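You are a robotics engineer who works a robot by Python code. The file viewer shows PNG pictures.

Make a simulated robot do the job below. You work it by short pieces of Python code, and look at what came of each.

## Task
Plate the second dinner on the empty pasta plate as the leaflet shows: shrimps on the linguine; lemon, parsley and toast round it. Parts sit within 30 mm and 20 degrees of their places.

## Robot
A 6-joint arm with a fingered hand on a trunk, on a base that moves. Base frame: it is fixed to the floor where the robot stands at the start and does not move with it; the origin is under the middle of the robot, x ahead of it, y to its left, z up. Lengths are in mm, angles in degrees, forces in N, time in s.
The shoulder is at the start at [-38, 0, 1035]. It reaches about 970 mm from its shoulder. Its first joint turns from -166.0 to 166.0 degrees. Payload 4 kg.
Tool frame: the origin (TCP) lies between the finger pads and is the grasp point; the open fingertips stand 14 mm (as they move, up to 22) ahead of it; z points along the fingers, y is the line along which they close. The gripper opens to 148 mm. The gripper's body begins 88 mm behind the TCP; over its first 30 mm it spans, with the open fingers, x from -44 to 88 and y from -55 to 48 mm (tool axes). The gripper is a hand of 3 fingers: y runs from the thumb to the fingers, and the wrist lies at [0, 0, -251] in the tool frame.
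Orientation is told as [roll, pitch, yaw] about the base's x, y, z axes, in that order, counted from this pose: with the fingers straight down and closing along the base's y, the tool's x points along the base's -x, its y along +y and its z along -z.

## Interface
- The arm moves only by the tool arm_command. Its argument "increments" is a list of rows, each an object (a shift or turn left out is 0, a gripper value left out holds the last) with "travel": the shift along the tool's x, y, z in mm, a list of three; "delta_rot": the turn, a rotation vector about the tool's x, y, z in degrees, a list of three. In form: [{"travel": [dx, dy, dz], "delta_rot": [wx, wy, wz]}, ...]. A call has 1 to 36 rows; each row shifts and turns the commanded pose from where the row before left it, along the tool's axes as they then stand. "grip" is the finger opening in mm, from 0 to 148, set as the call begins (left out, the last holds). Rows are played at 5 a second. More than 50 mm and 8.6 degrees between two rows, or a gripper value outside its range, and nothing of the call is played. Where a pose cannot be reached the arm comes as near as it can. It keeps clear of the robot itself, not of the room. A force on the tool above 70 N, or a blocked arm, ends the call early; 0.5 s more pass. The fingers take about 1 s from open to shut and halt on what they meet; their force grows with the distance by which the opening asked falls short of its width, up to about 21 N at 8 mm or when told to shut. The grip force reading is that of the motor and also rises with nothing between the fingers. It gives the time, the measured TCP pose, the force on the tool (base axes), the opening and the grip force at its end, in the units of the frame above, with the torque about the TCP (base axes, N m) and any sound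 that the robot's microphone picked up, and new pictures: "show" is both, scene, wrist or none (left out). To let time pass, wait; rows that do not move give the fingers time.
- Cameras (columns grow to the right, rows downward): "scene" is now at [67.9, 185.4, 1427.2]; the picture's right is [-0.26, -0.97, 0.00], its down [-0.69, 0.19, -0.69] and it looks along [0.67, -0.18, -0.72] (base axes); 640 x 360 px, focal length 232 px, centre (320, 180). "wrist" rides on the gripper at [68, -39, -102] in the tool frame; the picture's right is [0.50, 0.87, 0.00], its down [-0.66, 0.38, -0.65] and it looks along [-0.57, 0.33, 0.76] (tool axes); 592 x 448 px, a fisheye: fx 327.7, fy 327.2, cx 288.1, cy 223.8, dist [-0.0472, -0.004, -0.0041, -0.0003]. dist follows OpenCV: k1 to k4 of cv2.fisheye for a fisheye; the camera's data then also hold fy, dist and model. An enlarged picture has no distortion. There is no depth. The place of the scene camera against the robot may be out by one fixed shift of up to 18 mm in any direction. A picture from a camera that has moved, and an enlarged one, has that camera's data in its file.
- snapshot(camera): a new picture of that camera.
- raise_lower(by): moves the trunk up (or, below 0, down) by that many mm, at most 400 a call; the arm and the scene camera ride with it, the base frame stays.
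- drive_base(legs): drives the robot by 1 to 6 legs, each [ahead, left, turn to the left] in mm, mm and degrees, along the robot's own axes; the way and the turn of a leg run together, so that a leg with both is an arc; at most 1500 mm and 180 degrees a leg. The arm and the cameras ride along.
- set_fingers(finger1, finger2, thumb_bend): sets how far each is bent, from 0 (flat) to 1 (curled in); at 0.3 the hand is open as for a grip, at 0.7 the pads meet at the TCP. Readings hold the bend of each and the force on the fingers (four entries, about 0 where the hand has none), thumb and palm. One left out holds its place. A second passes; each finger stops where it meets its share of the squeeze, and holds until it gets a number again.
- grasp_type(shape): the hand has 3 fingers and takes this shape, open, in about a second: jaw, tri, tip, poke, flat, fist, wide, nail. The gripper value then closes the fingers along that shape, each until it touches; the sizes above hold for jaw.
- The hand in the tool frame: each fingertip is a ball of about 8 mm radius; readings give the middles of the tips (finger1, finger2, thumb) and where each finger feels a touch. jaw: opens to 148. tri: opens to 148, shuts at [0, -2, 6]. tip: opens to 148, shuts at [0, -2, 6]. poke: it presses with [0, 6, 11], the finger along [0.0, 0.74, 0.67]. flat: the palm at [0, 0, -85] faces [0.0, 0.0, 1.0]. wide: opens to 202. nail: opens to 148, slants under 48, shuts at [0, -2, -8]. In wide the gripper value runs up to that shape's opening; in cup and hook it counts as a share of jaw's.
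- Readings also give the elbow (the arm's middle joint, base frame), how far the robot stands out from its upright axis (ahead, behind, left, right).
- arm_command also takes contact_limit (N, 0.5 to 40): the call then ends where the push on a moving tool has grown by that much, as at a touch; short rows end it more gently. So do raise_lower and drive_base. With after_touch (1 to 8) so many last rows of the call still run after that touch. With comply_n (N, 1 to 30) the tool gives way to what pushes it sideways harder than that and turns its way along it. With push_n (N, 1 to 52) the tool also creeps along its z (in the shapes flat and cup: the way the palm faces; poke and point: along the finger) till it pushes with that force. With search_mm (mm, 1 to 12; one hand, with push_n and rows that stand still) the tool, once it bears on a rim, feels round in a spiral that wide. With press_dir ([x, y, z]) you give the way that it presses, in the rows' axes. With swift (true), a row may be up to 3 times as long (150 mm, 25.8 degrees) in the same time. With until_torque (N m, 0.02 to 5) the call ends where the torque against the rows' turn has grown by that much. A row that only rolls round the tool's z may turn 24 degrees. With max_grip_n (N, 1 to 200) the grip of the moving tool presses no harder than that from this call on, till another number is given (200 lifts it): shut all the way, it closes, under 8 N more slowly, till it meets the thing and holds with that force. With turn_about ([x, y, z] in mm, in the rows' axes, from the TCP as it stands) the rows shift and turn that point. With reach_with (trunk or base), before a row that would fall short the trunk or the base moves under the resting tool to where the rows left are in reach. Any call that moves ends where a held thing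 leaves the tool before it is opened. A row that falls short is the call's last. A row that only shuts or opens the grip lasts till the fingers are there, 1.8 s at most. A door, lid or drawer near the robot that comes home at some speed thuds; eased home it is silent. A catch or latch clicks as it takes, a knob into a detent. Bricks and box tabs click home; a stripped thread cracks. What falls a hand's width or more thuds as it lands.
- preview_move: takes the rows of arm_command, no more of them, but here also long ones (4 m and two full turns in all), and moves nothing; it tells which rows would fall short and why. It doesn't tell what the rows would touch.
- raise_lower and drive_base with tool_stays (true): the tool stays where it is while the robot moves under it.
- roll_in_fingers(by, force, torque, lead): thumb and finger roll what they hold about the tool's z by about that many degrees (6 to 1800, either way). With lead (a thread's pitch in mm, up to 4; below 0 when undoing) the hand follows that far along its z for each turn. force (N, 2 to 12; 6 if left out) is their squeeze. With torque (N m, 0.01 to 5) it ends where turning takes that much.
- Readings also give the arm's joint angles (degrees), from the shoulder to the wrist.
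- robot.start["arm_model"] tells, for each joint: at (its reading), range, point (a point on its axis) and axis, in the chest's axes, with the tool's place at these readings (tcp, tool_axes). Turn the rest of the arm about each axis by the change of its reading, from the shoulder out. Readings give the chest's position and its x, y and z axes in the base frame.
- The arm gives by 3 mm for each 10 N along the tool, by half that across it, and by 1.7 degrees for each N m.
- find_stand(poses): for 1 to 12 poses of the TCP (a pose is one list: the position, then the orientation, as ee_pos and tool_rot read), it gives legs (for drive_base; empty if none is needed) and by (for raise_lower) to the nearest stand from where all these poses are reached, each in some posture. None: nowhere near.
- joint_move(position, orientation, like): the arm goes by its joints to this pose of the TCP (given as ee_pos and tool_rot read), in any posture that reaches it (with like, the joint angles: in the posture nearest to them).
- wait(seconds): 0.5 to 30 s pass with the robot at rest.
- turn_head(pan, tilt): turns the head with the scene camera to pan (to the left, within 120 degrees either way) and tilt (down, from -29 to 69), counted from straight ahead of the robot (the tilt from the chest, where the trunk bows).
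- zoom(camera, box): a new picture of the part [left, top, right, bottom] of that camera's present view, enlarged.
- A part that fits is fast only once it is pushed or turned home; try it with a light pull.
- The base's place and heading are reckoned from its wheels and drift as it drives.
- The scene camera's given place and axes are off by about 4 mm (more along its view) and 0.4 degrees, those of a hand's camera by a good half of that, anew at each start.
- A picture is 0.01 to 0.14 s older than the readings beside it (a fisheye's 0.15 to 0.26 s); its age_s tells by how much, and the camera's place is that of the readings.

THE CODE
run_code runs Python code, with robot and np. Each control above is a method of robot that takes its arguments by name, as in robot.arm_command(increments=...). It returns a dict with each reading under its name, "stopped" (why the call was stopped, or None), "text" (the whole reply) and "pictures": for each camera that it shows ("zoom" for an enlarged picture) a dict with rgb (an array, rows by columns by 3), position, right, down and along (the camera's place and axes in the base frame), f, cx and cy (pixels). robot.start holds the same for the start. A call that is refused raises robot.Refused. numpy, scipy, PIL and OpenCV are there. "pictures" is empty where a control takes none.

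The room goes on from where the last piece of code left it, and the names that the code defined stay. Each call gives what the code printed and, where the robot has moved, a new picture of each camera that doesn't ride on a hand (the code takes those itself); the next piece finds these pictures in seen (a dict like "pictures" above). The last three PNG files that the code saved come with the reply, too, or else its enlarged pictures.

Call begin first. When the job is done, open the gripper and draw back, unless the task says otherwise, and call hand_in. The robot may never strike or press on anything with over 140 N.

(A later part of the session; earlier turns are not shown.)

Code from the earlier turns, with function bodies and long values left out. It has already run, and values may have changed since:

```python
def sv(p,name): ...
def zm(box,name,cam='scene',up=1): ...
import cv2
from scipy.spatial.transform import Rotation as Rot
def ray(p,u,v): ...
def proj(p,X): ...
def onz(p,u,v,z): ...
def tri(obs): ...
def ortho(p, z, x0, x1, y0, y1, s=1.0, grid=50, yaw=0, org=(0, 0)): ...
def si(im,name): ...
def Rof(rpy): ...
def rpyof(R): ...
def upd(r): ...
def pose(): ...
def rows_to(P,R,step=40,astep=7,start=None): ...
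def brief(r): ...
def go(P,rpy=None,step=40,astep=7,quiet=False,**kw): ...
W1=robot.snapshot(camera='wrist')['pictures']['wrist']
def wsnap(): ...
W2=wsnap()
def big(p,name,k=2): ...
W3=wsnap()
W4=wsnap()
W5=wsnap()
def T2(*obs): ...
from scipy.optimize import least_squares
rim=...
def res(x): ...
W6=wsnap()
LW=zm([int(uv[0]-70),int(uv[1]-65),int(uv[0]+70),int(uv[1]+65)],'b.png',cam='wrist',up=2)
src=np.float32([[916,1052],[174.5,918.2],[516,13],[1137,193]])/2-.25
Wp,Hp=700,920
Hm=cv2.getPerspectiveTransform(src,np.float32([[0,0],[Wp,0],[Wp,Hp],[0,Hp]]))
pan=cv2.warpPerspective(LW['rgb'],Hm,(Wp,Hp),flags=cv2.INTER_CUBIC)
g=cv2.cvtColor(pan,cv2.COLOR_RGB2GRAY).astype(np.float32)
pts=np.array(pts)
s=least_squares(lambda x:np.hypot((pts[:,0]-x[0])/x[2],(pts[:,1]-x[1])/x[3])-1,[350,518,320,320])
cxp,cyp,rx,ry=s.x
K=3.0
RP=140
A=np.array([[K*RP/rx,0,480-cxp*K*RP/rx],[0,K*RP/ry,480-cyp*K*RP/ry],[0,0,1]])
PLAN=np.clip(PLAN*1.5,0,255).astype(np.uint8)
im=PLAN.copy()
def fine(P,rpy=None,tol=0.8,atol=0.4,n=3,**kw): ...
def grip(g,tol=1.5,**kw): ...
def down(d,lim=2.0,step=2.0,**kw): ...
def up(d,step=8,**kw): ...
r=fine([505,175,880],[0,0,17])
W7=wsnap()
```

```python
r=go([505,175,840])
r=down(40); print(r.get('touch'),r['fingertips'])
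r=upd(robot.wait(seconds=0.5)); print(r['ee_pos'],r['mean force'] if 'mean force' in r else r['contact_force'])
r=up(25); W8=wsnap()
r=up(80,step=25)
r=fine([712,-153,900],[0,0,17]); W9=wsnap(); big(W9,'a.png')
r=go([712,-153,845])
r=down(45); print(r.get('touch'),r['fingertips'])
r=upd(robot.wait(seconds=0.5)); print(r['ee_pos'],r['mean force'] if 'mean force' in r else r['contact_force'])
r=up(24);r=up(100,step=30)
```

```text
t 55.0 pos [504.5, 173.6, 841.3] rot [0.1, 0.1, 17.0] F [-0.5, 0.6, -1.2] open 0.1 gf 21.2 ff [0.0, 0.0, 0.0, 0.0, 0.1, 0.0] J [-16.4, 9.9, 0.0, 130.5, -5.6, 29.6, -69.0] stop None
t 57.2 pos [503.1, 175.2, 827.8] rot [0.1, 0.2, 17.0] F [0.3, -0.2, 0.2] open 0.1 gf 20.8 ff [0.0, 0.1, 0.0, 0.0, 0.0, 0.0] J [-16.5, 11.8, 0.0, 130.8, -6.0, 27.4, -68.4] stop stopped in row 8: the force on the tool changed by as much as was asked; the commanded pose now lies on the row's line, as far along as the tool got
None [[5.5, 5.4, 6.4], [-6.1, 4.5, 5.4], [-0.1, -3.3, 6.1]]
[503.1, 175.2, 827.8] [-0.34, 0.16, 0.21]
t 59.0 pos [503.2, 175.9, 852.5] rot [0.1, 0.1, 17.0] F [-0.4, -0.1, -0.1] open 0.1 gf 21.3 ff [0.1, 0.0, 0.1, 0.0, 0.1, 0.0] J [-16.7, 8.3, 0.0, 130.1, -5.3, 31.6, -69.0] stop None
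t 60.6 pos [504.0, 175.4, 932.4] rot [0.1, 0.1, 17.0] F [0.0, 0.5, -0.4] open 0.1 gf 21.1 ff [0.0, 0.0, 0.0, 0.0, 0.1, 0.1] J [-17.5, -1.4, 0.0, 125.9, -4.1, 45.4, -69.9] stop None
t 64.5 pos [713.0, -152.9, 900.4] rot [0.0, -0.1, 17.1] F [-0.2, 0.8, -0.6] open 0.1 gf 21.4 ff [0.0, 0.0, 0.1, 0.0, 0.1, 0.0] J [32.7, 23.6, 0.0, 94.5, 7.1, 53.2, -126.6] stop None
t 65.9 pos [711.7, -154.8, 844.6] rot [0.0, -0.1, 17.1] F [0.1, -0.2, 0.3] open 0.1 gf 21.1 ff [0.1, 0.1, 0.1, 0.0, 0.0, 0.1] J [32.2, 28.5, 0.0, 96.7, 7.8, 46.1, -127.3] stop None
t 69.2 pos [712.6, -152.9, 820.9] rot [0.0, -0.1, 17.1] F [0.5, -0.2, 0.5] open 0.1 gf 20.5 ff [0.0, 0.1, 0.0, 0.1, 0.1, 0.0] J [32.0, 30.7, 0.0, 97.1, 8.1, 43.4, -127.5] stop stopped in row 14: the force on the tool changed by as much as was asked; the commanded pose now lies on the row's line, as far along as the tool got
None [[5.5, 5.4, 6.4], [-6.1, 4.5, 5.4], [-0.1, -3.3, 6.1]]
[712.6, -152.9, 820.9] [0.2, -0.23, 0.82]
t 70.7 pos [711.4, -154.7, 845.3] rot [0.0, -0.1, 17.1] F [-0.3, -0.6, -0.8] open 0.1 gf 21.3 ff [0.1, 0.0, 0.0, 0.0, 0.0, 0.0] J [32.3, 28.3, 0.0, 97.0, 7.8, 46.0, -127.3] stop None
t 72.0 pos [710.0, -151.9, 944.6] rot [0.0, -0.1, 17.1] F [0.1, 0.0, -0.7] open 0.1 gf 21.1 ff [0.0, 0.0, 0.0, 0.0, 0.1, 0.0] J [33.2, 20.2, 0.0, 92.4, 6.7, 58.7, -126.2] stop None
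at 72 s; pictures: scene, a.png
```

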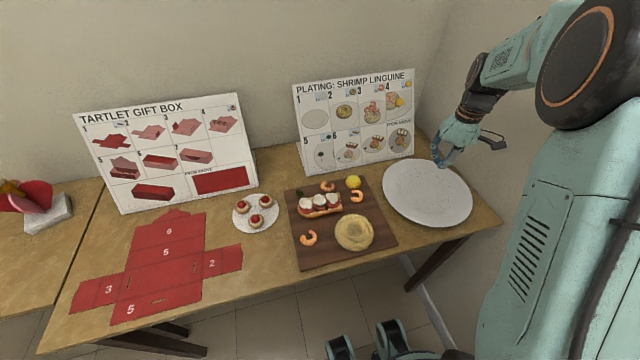

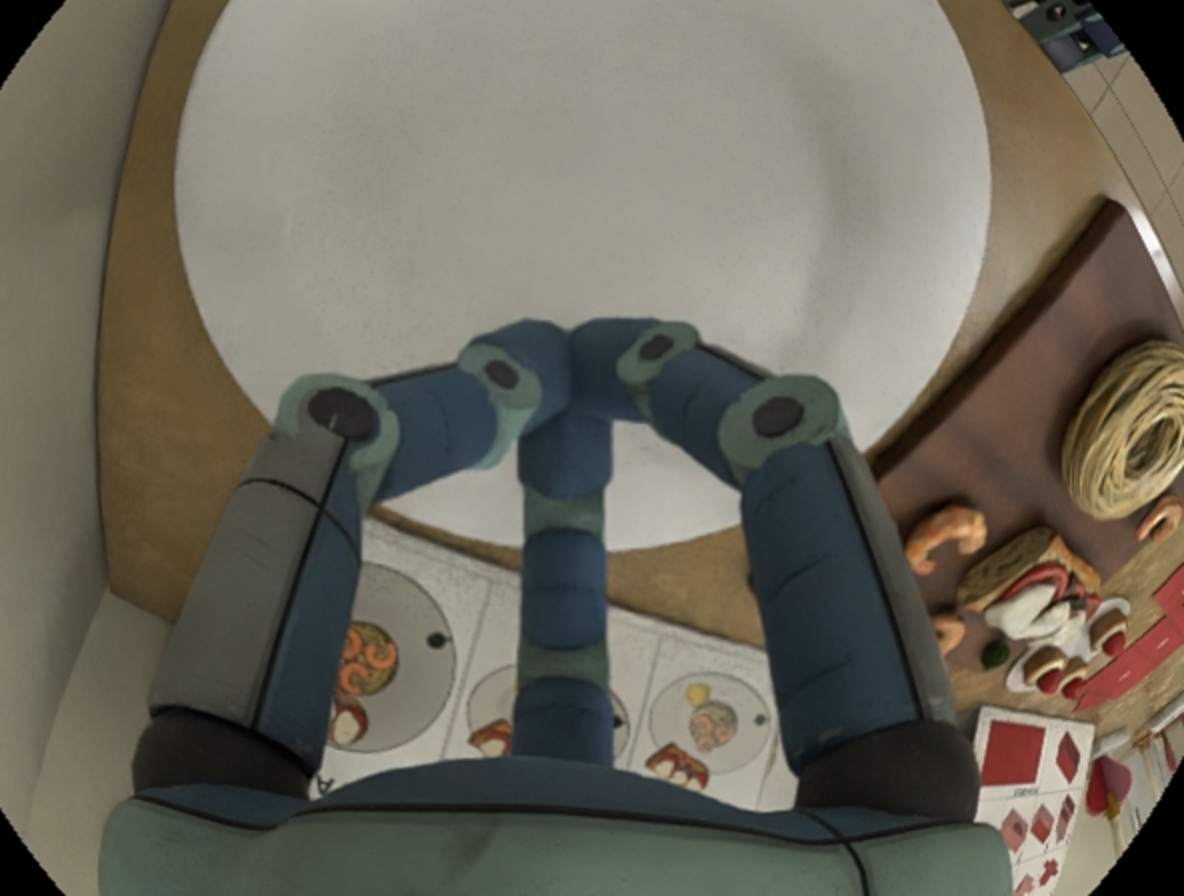

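```python
views={'W1':W1,'W2':W2,'W3':W3,'W4':W4,'W5':W5,'W6':W6,'W7':W7,'W8':W8,'W9':W9}
obs={
'FR':[('W2',252,287),('W3',308,459),('W4',635,537),('W5',818,317),('W6',733,486)],
'FL':[('W2',731,499),('W3',703,609),('W7',489,673)],
'NL':[('W2',1051,143),('W4',1116,431),('W7',860,278)],
'LBR':[('W4',273,448),('W5',480,517),('W3',19,376),('W6',310,425)],
'LBL':[('W2',555,490),('W4',786,633),('W5',1097,281)],
'lem':[('W2',351,282),('W3',395,471),('W4',717,546),('W6',826,492),('W7',84,491)],
'lemL':[('W3',27,453),('W4',303,533),('W5',546,566),('W6',352,520),('W2',65,386),('W7',0,0)][:5],
'parL':[('W4',382,566),('W5',630,541),('W6',447,550),('W9',436,640)],
'parL6':[('W2',317,479),('W3',368,607),('W4',657,653),('W6',766,625),('W7',109,635),('W9',760,720)],
'parL5':[('W2',414,573),('W3',451,678),('W4',715,705),('W5',1076,416),('W6',831,678)],
}
def corr(p,x):
    # x: rotvec(deg) & shift in camera axes, k: focal scale
    C=np.array([p['right'],p['down'],p['along']]).T
    C2=C@Rot.from_rotvec(np.radians(x[:3])).as_matrix()
    q=dict(p); q['right'],q['down'],q['along']=C2.T; q['position']=np.array(p['position'])+C@x[3:6]
    return q
keys=list(obs)
def resid(x,prior=True):
    out=[]
    vs={k:corr(v,x) for k,v in views.items()}
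    for i,k in enumerate(keys):
        X=x[6+3*i:9+3*i]
        for n,u,v in obs[k]:
            out+=list(proj(vs[n],X)[0]-[u/2-.25,v/2-.25])
    return np.r_[out,x[:3]/0.5,x[3:6]/4]
x0=np.r_[np.zeros(6),np.concatenate([T2(*[(views[n],u,v) for n,u,v in obs[k]])[0] for k in keys])]
print(np.std(resid(x0)))
s=least_squares(resid,x0); print(np.round(s.x[:6],2).tolist(),np.std(s.fun))
for i,k in enumerate(keys): print(k,s.x[6+3*i:9+3*i],x0[6+3*i:9+3*i])
j=0
for k in keys:
    print(k,[(n,np.round(s.fun[j+2*i:j+2*i+2],1).tolist()) for i,(n,u,v) in enumerate(obs[k])]); j+=2*len(obs[k])
```

```text
5.134459508793583
[-0.54, -0.14, -0.13, 11.58, -7.27, -7.18] 4.6787439187503
FR [763.5  49.8 811. ] [775.   45.4 807.9]
FL [686.6 315.7 807.7] [700.1 314.2 804. ]
NL [427.1 239.7 805.1] [440.3 238.6 803.8]
LBR [ 891.7 -154.7  795.3] [ 892.5 -158.6  801.5]
LBL [756.4 245.8 805.3] [769.5 245.4 797.9]
lem [723.5  84.2 819.2] [737.3  82.8 815.8]
lemL [982.3 -98.4 772.4] [ 957.3 -100.5  795.3]
parL [888.2 -55.6 831.7] [884.9 -66.4 840.3]
parL6 [810.5 130.8 842.9] [824.5 129.5 838.7]
parL5 [802.8 194.3 869. ] [817.  192.7 863.4]
FR [('W2', [1.7, -0.1]), ('W3', [1.9, 1.9]), ('W4', [1.1, 0.4]), ('W5', [-5.4, -1.7]), ('W6', [-1.3, 3.7])]
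FL [('W2', [-0.5, -0.1]), ('W3', [0.8, 0.4]), ('W7', [-0.1, -0.2])]
NL [('W2', [-0.6, -0.8]), ('W4', [0.1, -0.0]), ('W7', [0.4, 0.5])]
LBR [('W4', [0.7, -0.3]), ('W5', [-2.4, -0.9]), ('W3', [2.7, 0.5]), ('W6', [-1.1, 2.0])]
LBL [('W2', [0.9, 1.2]), ('W4', [0.9, 1.7]), ('W5', [-3.3, -0.5])]
lem [('W2', [-0.0, 0.1]), ('W3', [0.5, 0.1]), ('W4', [1.4, -0.9]), ('W6', [-1.4, -0.1]), ('W7', [-0.5, 0.6])]
lemL [('W3', [21.8, 5.5]), ('W4', [-5.5, -2.9]), ('W5', [18.7, -0.8]), ('W6', [-7.2, 2.3]), ('W2', [-24.9, -17.0])]
parL [('W4', [1.3, 0.0]), ('W5', [-0.3, -1.4]), ('W6', [-1.6, 1.5]), ('W9', [-0.0, -0.1])]
parL6 [('W2', [0.1, -1.1]), ('W3', [1.1, -0.2]), ('W4', [1.0, -0.3]), ('W6', [-2.2, 0.4]), ('W7', [-0.2, 0.7]), ('W9', [0.3, 1.0])]
parL5 [('W2', [0.7, 0.2]), ('W3', [0.5, 0.7]), ('W4', [1.9, 0.1]), ('W5', [-2.9, 0.1]), ('W6', [-0.6, 0.9])]
at 72 s; pictures: none, as the robot has not moved
```

```python
obs['lemL']=obs['lemL'][:4]
def fit():
    global keys,s
    keys=list(obs)
    x0=np.r_[np.zeros(6),np.concatenate([T2(*[(views[n],u,v) for n,u,v in obs[k]])[0] for k in keys])]
    print(np.std(resid(x0)))
    s=least_squares(resid,x0); print(np.round(s.x[:6],2).tolist(),np.std(s.fun))
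    for i,k in enumerate(keys): print(k,s.x[6+3*i:9+3*i],x0[6+3*i:9+3*i])
    j=0
    for k in keys:
        print(k,[(n,np.round(s.fun[j+2*i:j+2*i+2],1).tolist()) for i,(n,u,v) in enumerate(obs[k])]); j+=2*len(obs[k])
fit()
```

```text
0.9734112526597904
[-0.21, -0.05, 0.06, 4.58, 0.04, -0.7] 0.7274704439035384
FR [773.5  49.  809.1] [775.   45.4 807.9]
FL [697.3 317.4 805.9] [700.1 314.2 804. ]
NL [438.  241.3 805.7] [440.3 238.6 803.8]
LBR [ 891.1 -155.4  802.4] [ 892.5 -158.6  801.5]
LBL [767.9 247.8 800.7] [769.5 245.4 797.9]
lem [734.4  85.9 817.1] [737.3  82.8 815.8]
lemL [ 897.6 -113.5  841.8] [ 898.8 -117.   840.9]
parL [884.8 -62.2 840.4] [884.9 -66.4 840.3]
parL6 [821.8 132.5 840.5] [824.5 129.5 838.7]
parL5 [815.1 195.9 865.4] [817.  192.7 863.4]
FR [('W2', [0.2, -2.0]), ('W3', [0.4, 0.7]), ('W4', [0.2, -0.7]), ('W5', [0.6, -0.7]), ('W6', [-1.6, 2.5])]
FL [('W2', [-0.7, -0.3]), ('W3', [0.8, 0.5]), ('W7', [0.1, -0.1])]
NL [('W2', [-0.9, -1.0]), ('W4', [0.2, 0.1]), ('W7', [0.5, 0.6])]
LBR [('W4', [0.7, -0.7]), ('W5', [0.5, -0.0]), ('W3', [-0.7, -0.7]), ('W6', [-0.5, 0.9])]
LBL [('W2', [0.5, -0.1]), ('W4', [0.4, 0.8]), ('W5', [-1.1, 0.3])]
lem [('W2', [-0.1, 0.1]), ('W3', [0.4, 0.2]), ('W4', [1.1, -1.0]), ('W6', [-1.1, -0.1]), ('W7', [-0.4, 0.7])]
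lemL [('W3', [0.1, -0.2]), ('W4', [0.9, 0.0]), ('W5', [-0.1, -0.1]), ('W6', [-0.9, 0.3])]
parL [('W4', [0.5, -0.6]), ('W5', [0.3, -0.5]), ('W6', [-1.6, 0.1]), ('W9', [0.6, 0.7])]
parL6 [('W2', [-0.0, -1.2]), ('W3', [0.9, -0.0]), ('W4', [0.8, -0.3]), ('W6', [-1.8, 0.3]), ('W7', [-0.1, 1.0]), ('W9', [0.2, 0.5])]
parL5 [('W2', [0.1, -0.6]), ('W3', [-0.0, 0.3]), ('W4', [1.2, -0.3]), ('W5', [0.3, 0.4]), ('W6', [-1.0, 0.2])]
at 72 s; pictures: none, as the robot has not moved
```

```python
XC=s.x[:6].copy()
def tooluv(t,x=np.zeros(6)):
    p={'position':np.array([68,-39,-102.]),'f':327.7,'fy':327.2,'cx':288.1,'cy':223.8,'dist':W1['dist'],'model':'fisheye'}
    # camera axes in the tool frame, from W6 and its pose
    Rt=Rof([-0.5,0.3,9.9]); 
    p['position']=Rt.T@(W6['position']-np.array([700.4,-130.6,960.9]))
    for k in('right','down','along'): p[k]=Rt.T@W6[k]
    return proj(corr(p,x),t)*2+.5,p
tips=np.array([[0.1,-82.4,5.6],[71,40.9,6.1],[-70.6,40.8,6]])
print(tooluv(tips)[0],tooluv(tips,XC)[0],tooluv(tips)[1]['position'])
im=cv2.resize(W6['rgb'],None,fx=2,fy=2,interpolation=cv2.INTER_CUBIC)
for (u,v),(u2,v2),t in zip(tooluv(tips)[0],tooluv(tips,XC)[0],tips):
    rr=8.5/np.linalg.norm(t-[68,-39,-102])*655
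    cv2.circle(im,(int(u),int(v)),int(rr),(255,0,0),1);cv2.circle(im,(int(u2),int(v2)),int(rr),(0,255,0),1)
si(im,'a.png')
rim['W6']=[(865,150),(850,60),(840,265),(760,375),(640,440),(530,454),(420,438),(300,368),(230,275),(199,140),(220,35)]
rim['W9']=[(990,190),(975,80),(960,330),(900,430),(680,541),(620,550),(450,537),(250,392),(195,290),(175,180),(190,75)]
Ws={k:corr(views[k],XC) for k in rim}
sp=least_squares(res,[740,-150,800,140]); print(sp.x,np.array(sp.fun))
```

```text
[[209.2 236.2]
 [933.4 235.7]
 [573.  620.6]] [[193.5 238.4]
 [913.6 231. ]
 [558.3 617.4]] [  69.4  -39.8 -102.7]
[ 708.3 -148.5  820.3  140. ] [-2.2 -0.9 -1.7 -2.2  0.4  2.2 -1.3 -1.2  0.9  4.8 -0.3 -2.   0.5  0.8
  2.4  0.9 -0.3  2.5  1.5 -1.7 -1.6 -0.8  1.5  0.7 -0.   1.3 -1.6 -1.7
 -0.7  5.1  1.   0.9  0.7  2.   1.6 -0.4 -0.2 -2.3 -3.3 -1.7  0.9 -2.
 -0.7 -1.2  3.  -1.9 -1.7  2.1 -2.4 -1.6  0.2  1.8]
at 72 s; pictures: a.png
```

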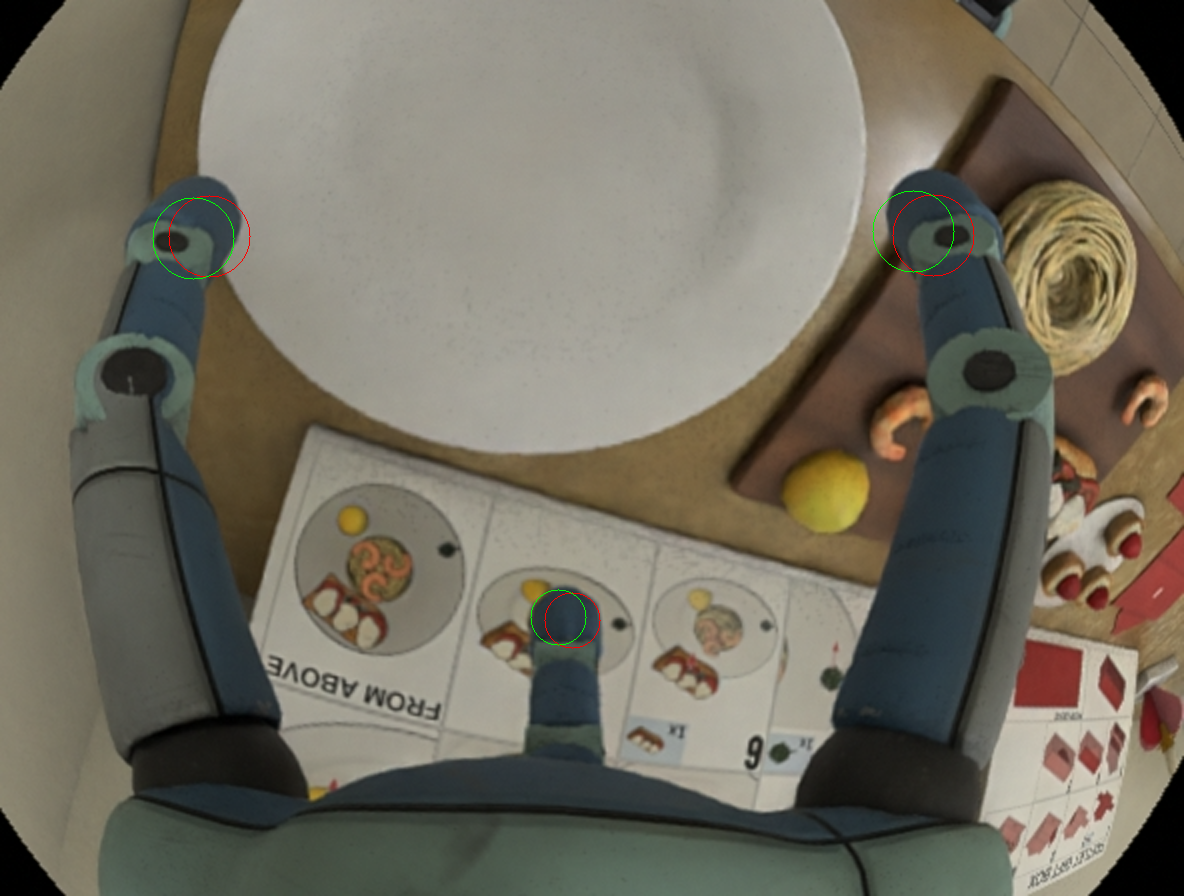

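```python
XH=XC*0.6
def wsnap():
    upd(robot.wait(seconds=0.5))
    return corr(robot.snapshot(camera='wrist')['pictures']['wrist'],XH)
def wz(X,half,name=None,up=1.6):
    p=robot.snapshot(camera='wrist')['pictures']['wrist']
    uv=proj(p,X)[0]
    box=[int(max(0,uv[0]-half)),int(max(0,uv[1]-half)),int(min(592,uv[0]+half)),int(min(448,uv[1]+half))]
    q=robot.zoom(camera='wrist',box=box)['pictures']['zoom']
    # same mount correction as for the whole picture
    C=np.array([p['right'],p['down'],p['along']]).T
    dR=C@Rot.from_rotvec(np.radians(XH[:3])).as_matrix()@C.T
    q=dict(q)
    for k in('right','down','along'): q[k]=dR@q[k]
    q['position']=q['position']+C@XH[3:6]
    if name: big(q,name,up)
    return q
r=go([690,-100,1020],[0,0,10]); r=grip(148)
r=go([715,20,1070],[0,0,-13]); w=wsnap(); big(w,'a.png')
LP2=wz([896,120,981],50,'b.png'); LP3=wz([925,25,975],50,'c.png')
```

```text
t 73.1 pos [692.4, -100.4, 1020.1] rot [-0.5, 0.3, 9.8] F [0.4, -0.1, -0.1] open 0.1 gf 20.9 ff [0.0, 0.0, 0.0, 0.0, 0.0, 0.0] J [28.2, 11.3, 0.0, 92.2, 4.8, 67.3, -112.4] stop None
t 74.4 pos [692.4, -100.9, 1019.6] rot [-0.4, 0.4, 9.9] F [0.3, -0.3, -0.3] open 147.1 gf 0.1 ff [0.1, 0.0, 0.1, 0.0, 0.0, 0.1] J [28.3, 11.4, 0.0, 92.1, 4.9, 67.3, -112.6] stop None
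[[69.8, 41.4, 6.8], [-70.7, 40.4, 6.6], [0.3, -82.0, 6.0]] None
t 75.7 pos [714.8, 20.0, 1069.4] rot [0.2, -0.1, -13.0] F [0.3, -0.7, 0.5] open 147.1 gf 0.1 ff [0.0, 0.0, 0.0, 0.0, 0.0, 0.0] J [13.7, 11.7, 0.0, 82.1, 2.7, 75.8, -74.1] stop None
at 76 s; pictures: scene, a.png, b.png, c.png
```

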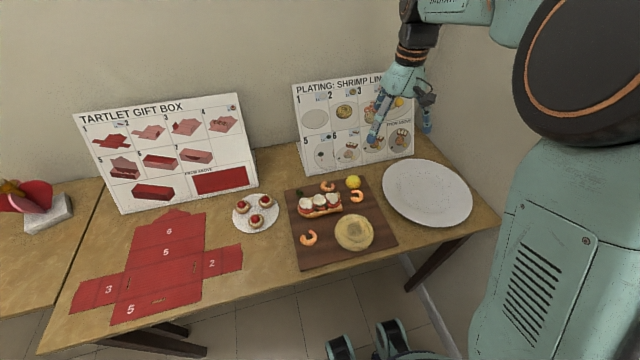

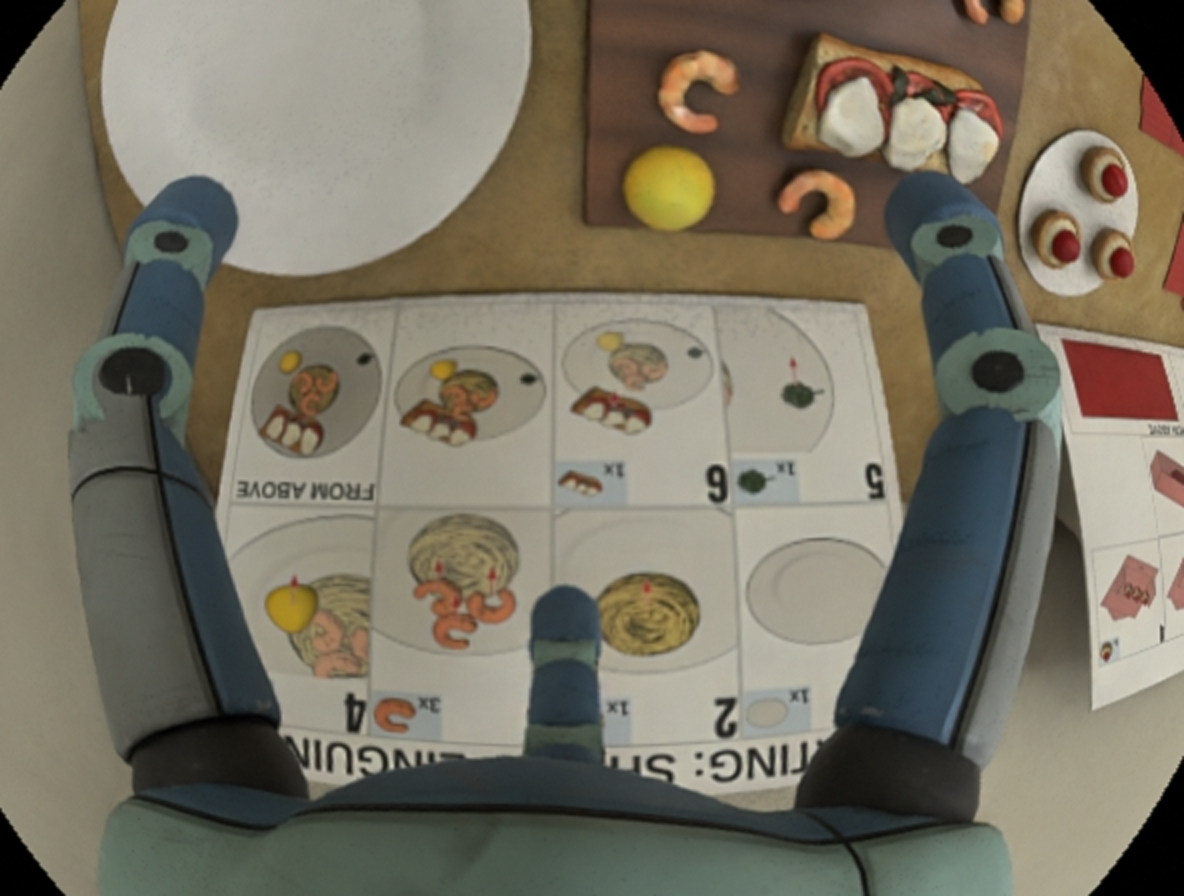

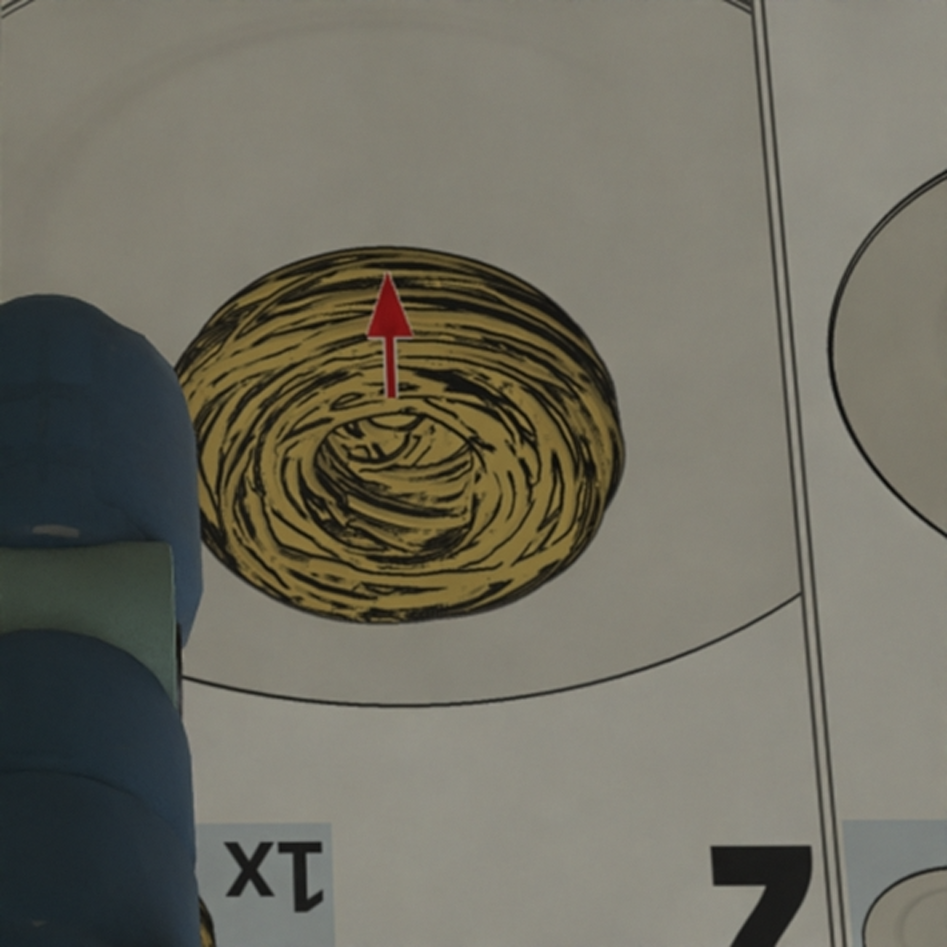

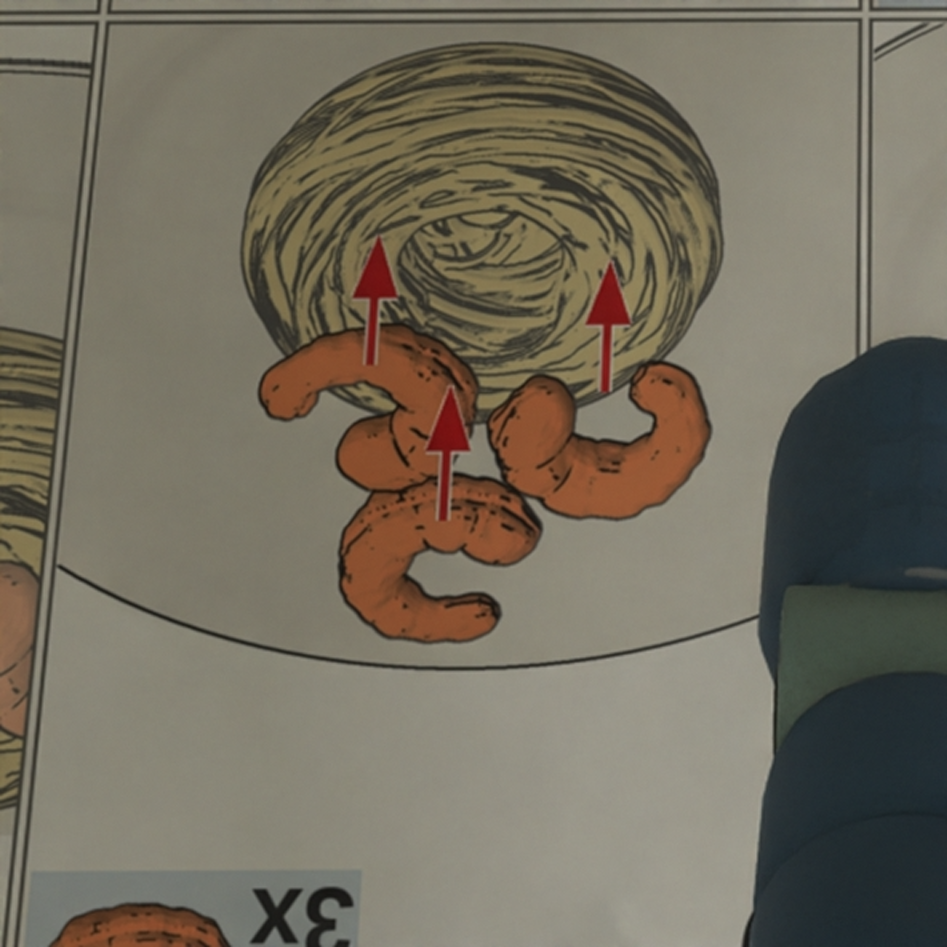

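```python
LP7=wz([858,-5,850],50); LP4=wz([955,-80,975],50,'c.png')
NV=[]
def camto(X,yaw,off=0,z=940):
    # TCP such that the camera stands 'off' mm short of X (horizontally)
    a=np.radians(yaw+30); d=np.array([np.cos(a),np.sin(a)])
    xy=np.array(X[:2])+d*(80-off); return [xy[0],xy[1],z]
r=go([640,60,1040],[0,0,-13])
for yaw,off in [(-13,0),(-13,90),(-100,80),(70,80)]:
    r=go(camto([548,90],yaw,off,935),[0,0,yaw]); NV.append(wz([548,90,835],130 if off==0 else 125))
si(np.vstack([np.hstack([cv2.resize(q['rgb'],(592,592)) for q in NV[:2]]),np.hstack([cv2.resize(q['rgb'],(592,592)) for q in NV[2:]])]),'a.png')
print([q['rgb'].shape for q in NV])
si(np.hstack([ortho(q,838,480,620,20,160,4.2,grid=20) for q in NV[:2]]),'b.png')
```

```text
t 77.3 pos [640.3, 59.5, 1039.6] rot [0.2, -0.2, -13.2] F [0.4, -0.8, -0.1] open 147.1 gf 0.1 ff [0.0, 0.0, 0.1, 0.0, 0.1, 0.0] J [7.1, 2.0, 0.0, 100.8, 1.5, 66.4, -67.3] stop None
t 78.4 pos [622.0, 113.6, 936.8] rot [-0.2, 0.1, -12.8] F [0.3, -0.5, 1.0] open 147.1 gf 0.0 ff [0.0, 0.1, 0.0, 0.0, 0.0, 0.1] J [-1.1, 8.3, 0.0, 110.3, -0.4, 51.0, -58.7] stop None
t 79.5 pos [540.0, 87.4, 934.0] rot [0.0, -0.1, -12.9] F [-0.3, 0.0, -0.5] open 147.1 gf 0.0 ff [0.0, 0.0, 0.1, 0.1, 0.0, 0.0] J [-1.2, -2.8, 0.0, 126.9, -0.4, 45.3, -58.6] stop None
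t 82.5 pos [548.4, 89.0, 936.2] rot [-0.3, -0.1, -100.4] F [0.1, 0.3, 0.2] open 147.1 gf 0.0 ff [0.1, 0.0, 0.0, 0.0, 0.1, 0.0] J [-1.0, -1.6, 0.0, 125.0, -0.1, 46.4, 28.6] stop None
t 87.9 pos [548.1, 89.1, 935.8] rot [-0.2, 0.0, 70.4] F [0.6, -0.7, 0.1] open 147.1 gf 0.1 ff [0.0, 0.0, 0.0, 0.1, 0.0, 0.0] J [-1.2, -1.9, 0.0, 125.4, -0.4, 45.7, -141.9] stop None
[(592, 592, 3), (592, 592, 3), (592, 592, 3), (592, 592, 3)]
at 88 s; pictures: scene, c.png, a.png, b.png
```

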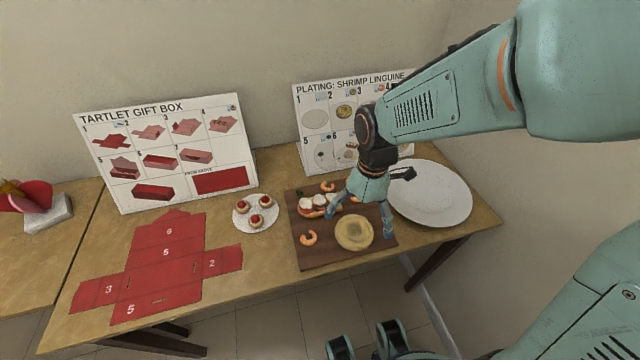

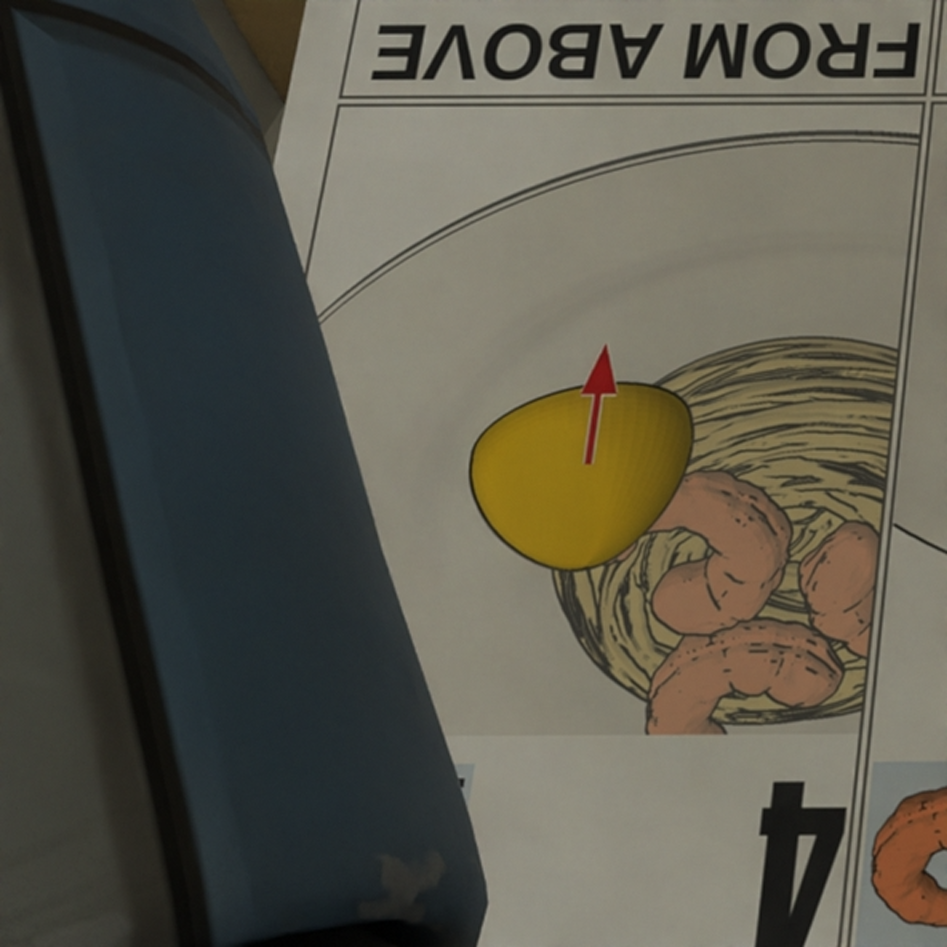

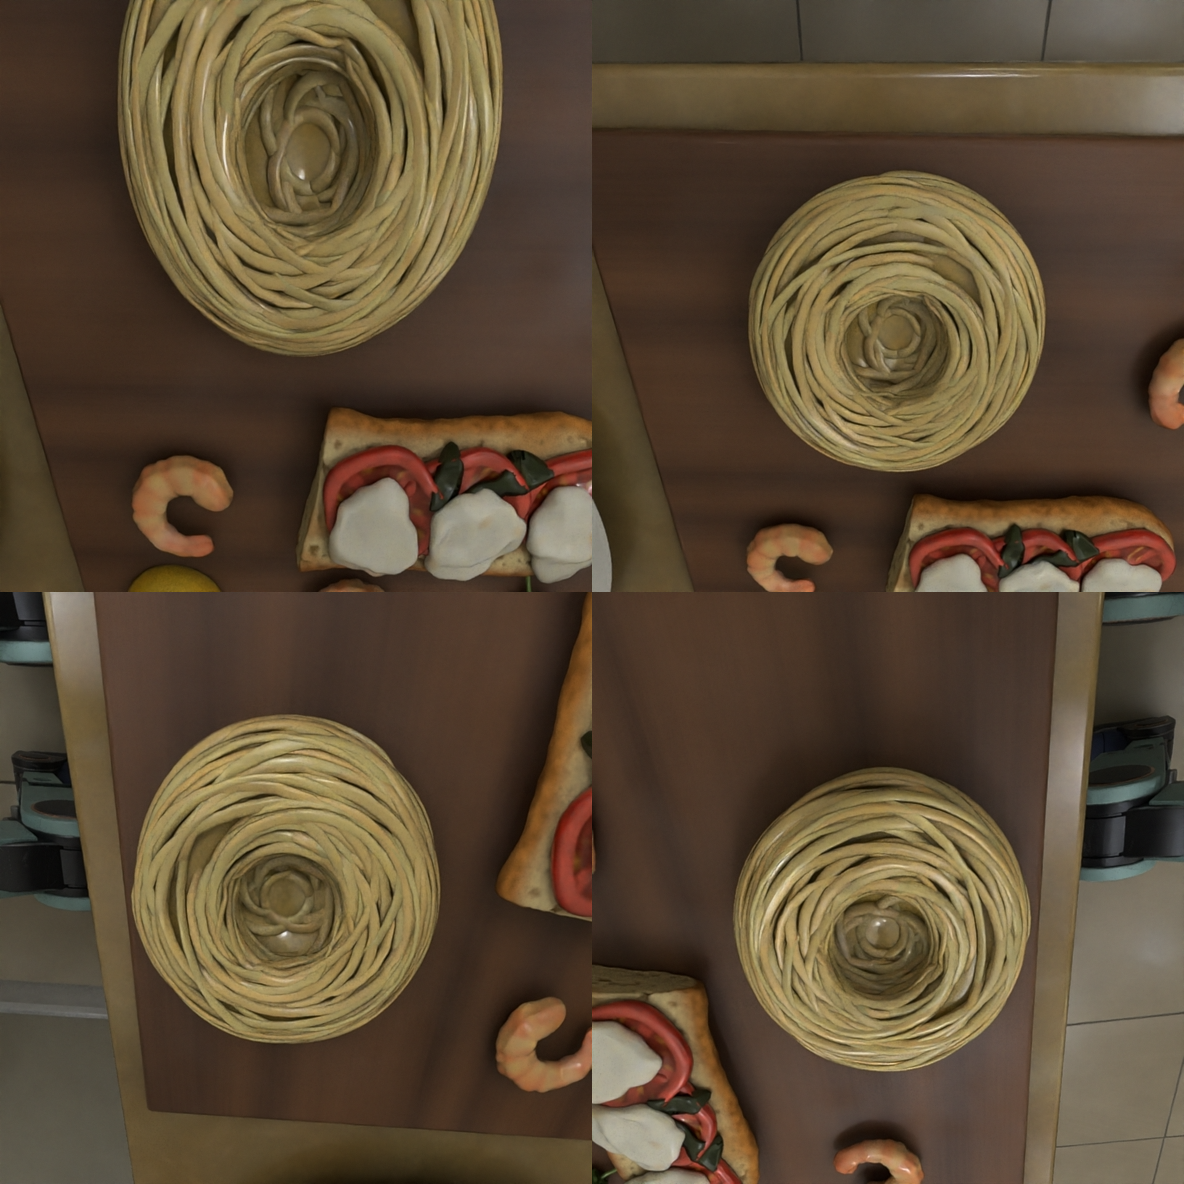

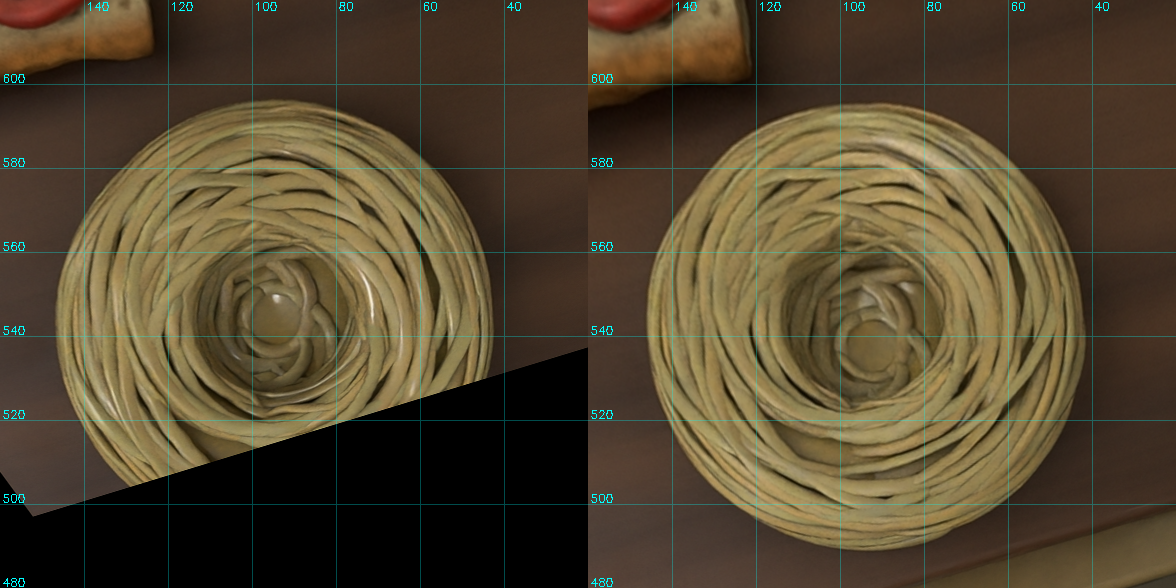

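```python
from scipy import ndimage as ndi
def sweep(vs,x0,x1,y0,y1,zs,s=2.0,win=9):
    best=[]
    for z in zs:
        ims=[ortho(q,z,x0,x1,y0,y1,s,grid=0).astype(np.float32).mean(2) for q in vs]
        N=[];M=[]
        for im in ims:
            m=ndi.minimum_filter(im,win)>0
            a=im-ndi.gaussian_filter(im,win/2); a/=np.sqrt(ndi.gaussian_filter(a*a,win/2)+2); N.append(a*m);M.append(m)
        sc=0;c=0
        for i in range(len(N)):
            for j in range(i):
                sc=sc+ndi.gaussian_filter(N[i]*N[j],win/2); c=c+(M[i]&M[j])
        best.append(sc/np.maximum(c,1))
    best=np.array(best); return np.array(zs)[best.argmax(0)],best.max(0)
zs=np.arange(800,870,1.0)
D,Q=sweep(NV,480,610,30,160,zs,s=2.5,win=9)
col=cv2.applyColorMap(np.clip((D-800)*255/70,0,255).astype(np.uint8),cv2.COLORMAP_JET)[...,::-1]
si(cv2.resize(np.hstack([col,np.repeat((np.clip(Q,0,1)*255).astype(np.uint8)[...,None],3,2)]),None,fx=1.8,fy=1.8),'a.png')
vv,uu=np.mgrid[0:D.shape[0],0:D.shape[1]]; X=610-(vv+.5)/2.5; Y=160-(uu+.5)/2.5
rr=np.hypot(X-544,Y-94)
for a in range(0,66,3):
    m=(rr>=a)&(rr<a+3)&(Q>0.25)
    if m.sum()>5: print(a,m.sum(),np.percentile(D[m],[20,50,80]))
```

```text
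3 60 [818. 823. 869.]
6 498 [818. 819. 822.]
9 829 [818. 819. 820.]
12 791 [818. 819. 820.]
15 838 [820. 821. 831.]
18 1232 [832. 835. 837.]
21 1516 [830. 836. 838.]
24 1676 [827. 837. 844.]
27 2170 [833. 838. 844.]
30 2496 [835. 839. 845.]
33 3145 [834. 839. 846.]
36 3706 [826. 838. 840.]
39 3972 [827. 838. 840.]
42 3816 [826. 839. 845.]
45 3933 [823. 838. 841.]
48 4045 [817. 836. 839.]
51 4864 [819. 828. 835.]
54 4688 [824. 829. 833.]
57 1566 [812. 832. 862.]
60 787 [801. 829. 843.]
63 1224 [817. 842. 863.]
at 88 s; pictures: a.png
```

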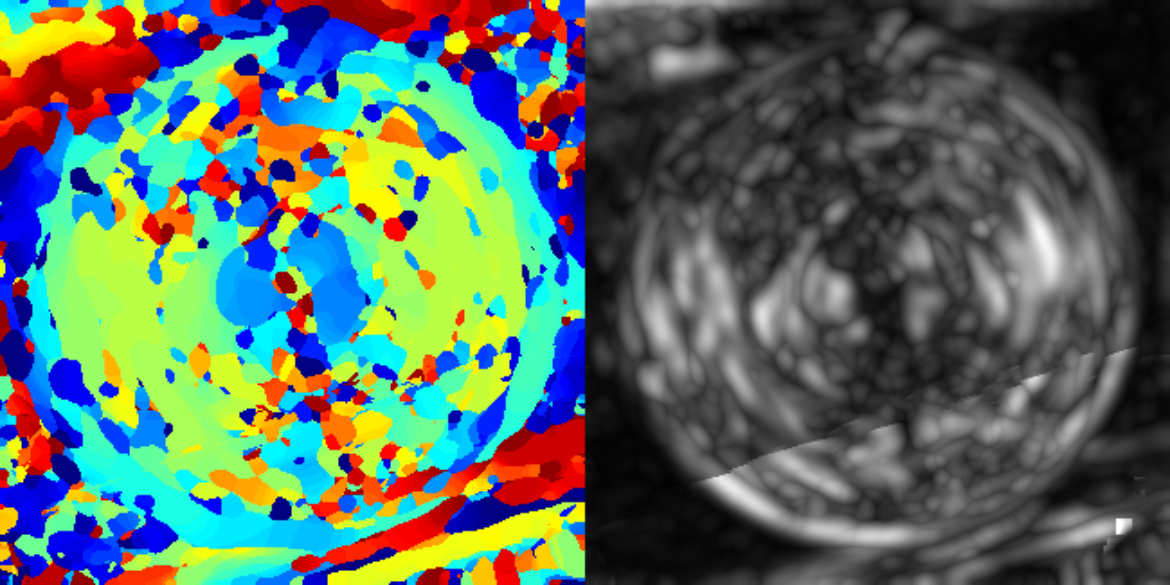

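```python
PP=np.array([s.x[6+3*i:9+3*i] for i,k in enumerate(keys) if k in('LBR','LBL','lemL','parL','parL6','parL5')])
c0=PP.mean(0); nrm=np.linalg.svd(PP-c0)[2][2]; nrm*=np.sign(nrm[2]); print(nrm*100,(PP-c0)@nrm)
eu=np.cross([0,0,1],nrm); eu/=np.linalg.norm(eu); eu*=-np.sign(eu[1]); ev=np.cross(nrm,eu); ev*=np.sign(ev[2]); print('leaflet yaw',np.degrees(np.arctan2(eu[1],eu[0]))+90)
def onleaf(p,u,v):
    o,d=ray(p,u,v); return o+d*((c0-o)@nrm)/(d@nrm)
def frontal(p,C,w,h,sx,sy):
    vv,uu=np.mgrid[0:h,0:w]
    X=C+((uu-w/2)/sx).reshape(-1,1)*eu-((vv-h/2)/sy).reshape(-1,1)*ev
    uv=proj(p,X).astype(np.float32)
    return np.clip(cv2.remap(p['rgb'],uv[:,0].reshape(h,w),uv[:,1].reshape(h,w),cv2.INTER_CUBIC)*1.5,0,255).astype(np.uint8)
f7=frontal(LP7,onleaf(LP7,296,296),800,700,7,7); si(f7,'c.png')
f3=frontal(LP3,onleaf(LP3,483/1.6,275/1.6),590,590,8.3,8.3/0.72)
f2=frontal(LP2,onleaf(LP2,397/1.6,470/1.6),590,590,8.3,8.3/0.72)
real=ortho(NV[1],838,-62,62,-62,62,590/124,grid=0,yaw=17,org=(544,94))
top=cv2.resize(PLAN[480-186:480+186,480-186:480+186],(590,590),interpolation=cv2.INTER_CUBIC)
real=cv2.resize(real,(590,590))
si(np.vstack([np.hstack([f3,f2]),np.hstack([real,top])]),'a.png')
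```

```text
[-86.3 -26.4  43.1] [ 0.7 -0.4  0.9 -2.3  0.7  0.4]
leaflet yaw 17.03770397316066
at 88 s; pictures: c.png, a.png
```

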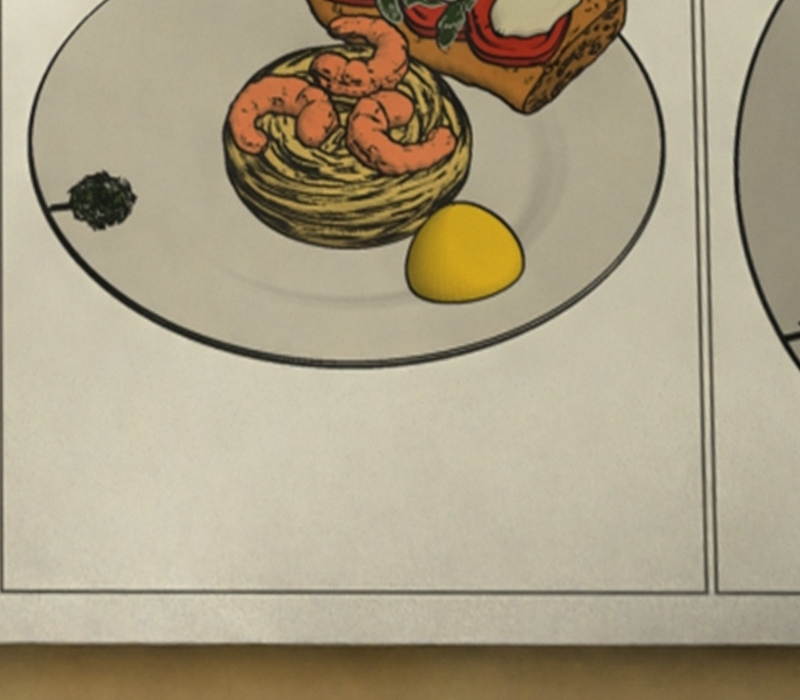

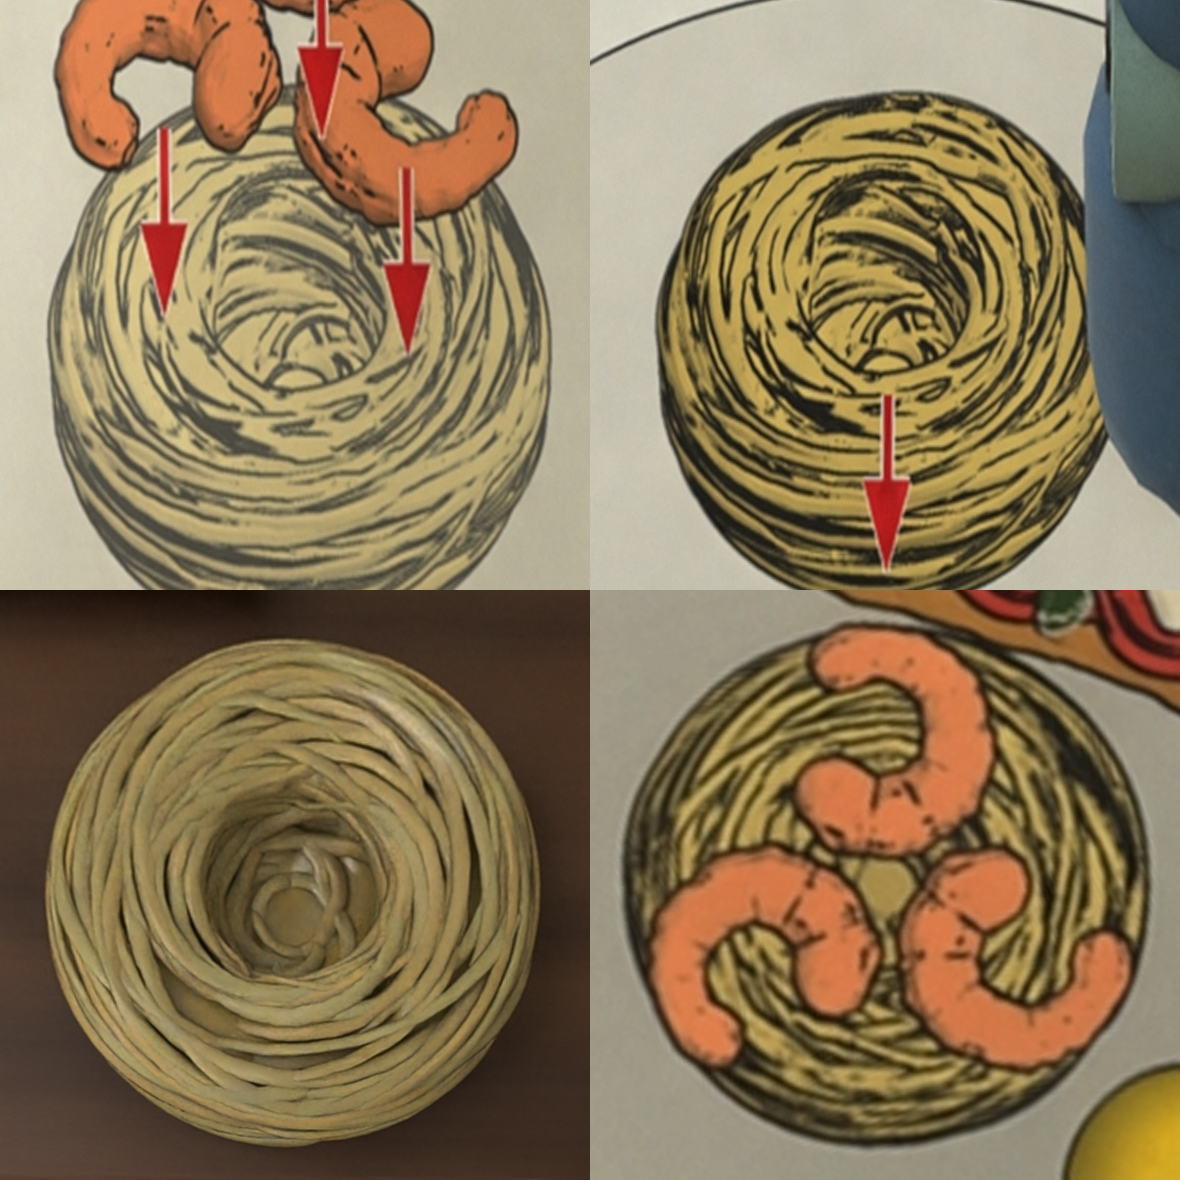

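```python
def polar(im,c,pxmm,r0=18,r1=52):
    a=np.radians(np.arange(360)); rr=np.arange(r0,r1,.4)
    xs=(c[0]+pxmm*rr[:,None]*np.cos(a)).astype(np.float32); ys=(c[1]-pxmm*rr[:,None]*np.sin(a)).astype(np.float32)
    return cv2.remap(im,xs,ys,cv2.INTER_LINEAR)
def hp(im,s1=1.5,s2=9):
    g=im.astype(np.float32).mean(2); a=ndi.gaussian_filter(g,s1)-ndi.gaussian_filter(g,s2); return a/np.sqrt(ndi.gaussian_filter(a*a,20)+1)
real=cv2.resize(ortho(NV[1],838,-62,62,-62,62,590/124,grid=0,yaw=17,org=(544,94)),(590,590))
sh=((top[...,0].astype(int)-top[...,1])>45); sh=ndi.binary_dilation(ndi.binary_opening(sh,iterations=2),iterations=9)
def scan(A,cA,sA,maskA=None):
    out=[]
    PA=polar(hp(A),cA,sA,20,47); M=np.ones_like(PA) if maskA is None else polar(maskA.astype(np.float32),cA,sA,20,47)
    hr=hp(real); FA=np.fft.rfft(PA*M,axis=1)
    for sc in (0.93,0.96,0.98,1,1.02,1.05):
        for dx in range(-15,16,3):
            for dy in range(-15,16,3):
                PB=polar(hr,(295+dx,295+dy),590/124*sc,20,47)
                cc=np.fft.irfft(FA*np.conj(np.fft.rfft(PB,axis=1)),axis=1).sum(0)/M.sum()
                out.append((round(float(cc.max()),3),int((cc.argmax()+180)%360-180),sc,dx,dy))
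    out.sort(reverse=True); return out[:8]
print(scan(top,(296,295),590/124,~sh))
print(scan(f2,(300,285),4.25))
print(scan(f3,(300,290),4.5))
si(np.vstack([cv2.resize(polar(real,(295,295),590/124),(1080,255)),cv2.resize(polar(top,(296,295),590/124),(1080,255)),cv2.resize(polar(f2,(300,285),4.25),(1080,255))]),'a.png')
```

```text
[(0.447, -180, 1, -3, -6), (0.444, -179, 1, -6, -6), (0.391, -180, 1, -3, -9), (0.385, -180, 1, -6, -9), (0.365, -180, 1.02, -3, -9), (0.363, -179, 1.02, -6, -9), (0.357, -180, 1.02, -6, -6), (0.353, 179, 1.02, -3, -6)]
[(0.152, 171, 1.02, -6, -6), (0.152, 171, 1.02, -6, -9), (0.142, 170, 1.02, -9, -12), (0.136, 170, 1.02, -9, -9), (0.132, 166, 0.98, -3, 12), (0.13, 72, 1.02, 15, 0), (0.129, 172, 1, -3, 0), (0.128, 173, 1, -6, -3)]
[(0.123, 170, 1, -6, -6), (0.122, 169, 0.98, -9, -12), (0.114, 170, 1, -6, -9), (0.114, 12, 1.05, -6, -9), (0.113, 170, 0.98, -9, -15), (0.113, 77, 0.98, 15, 0), (0.113, 13, 1.05, -6, -12), (0.108, 59, 0.96, -9, 0)]
at 88 s; pictures: a.png
```

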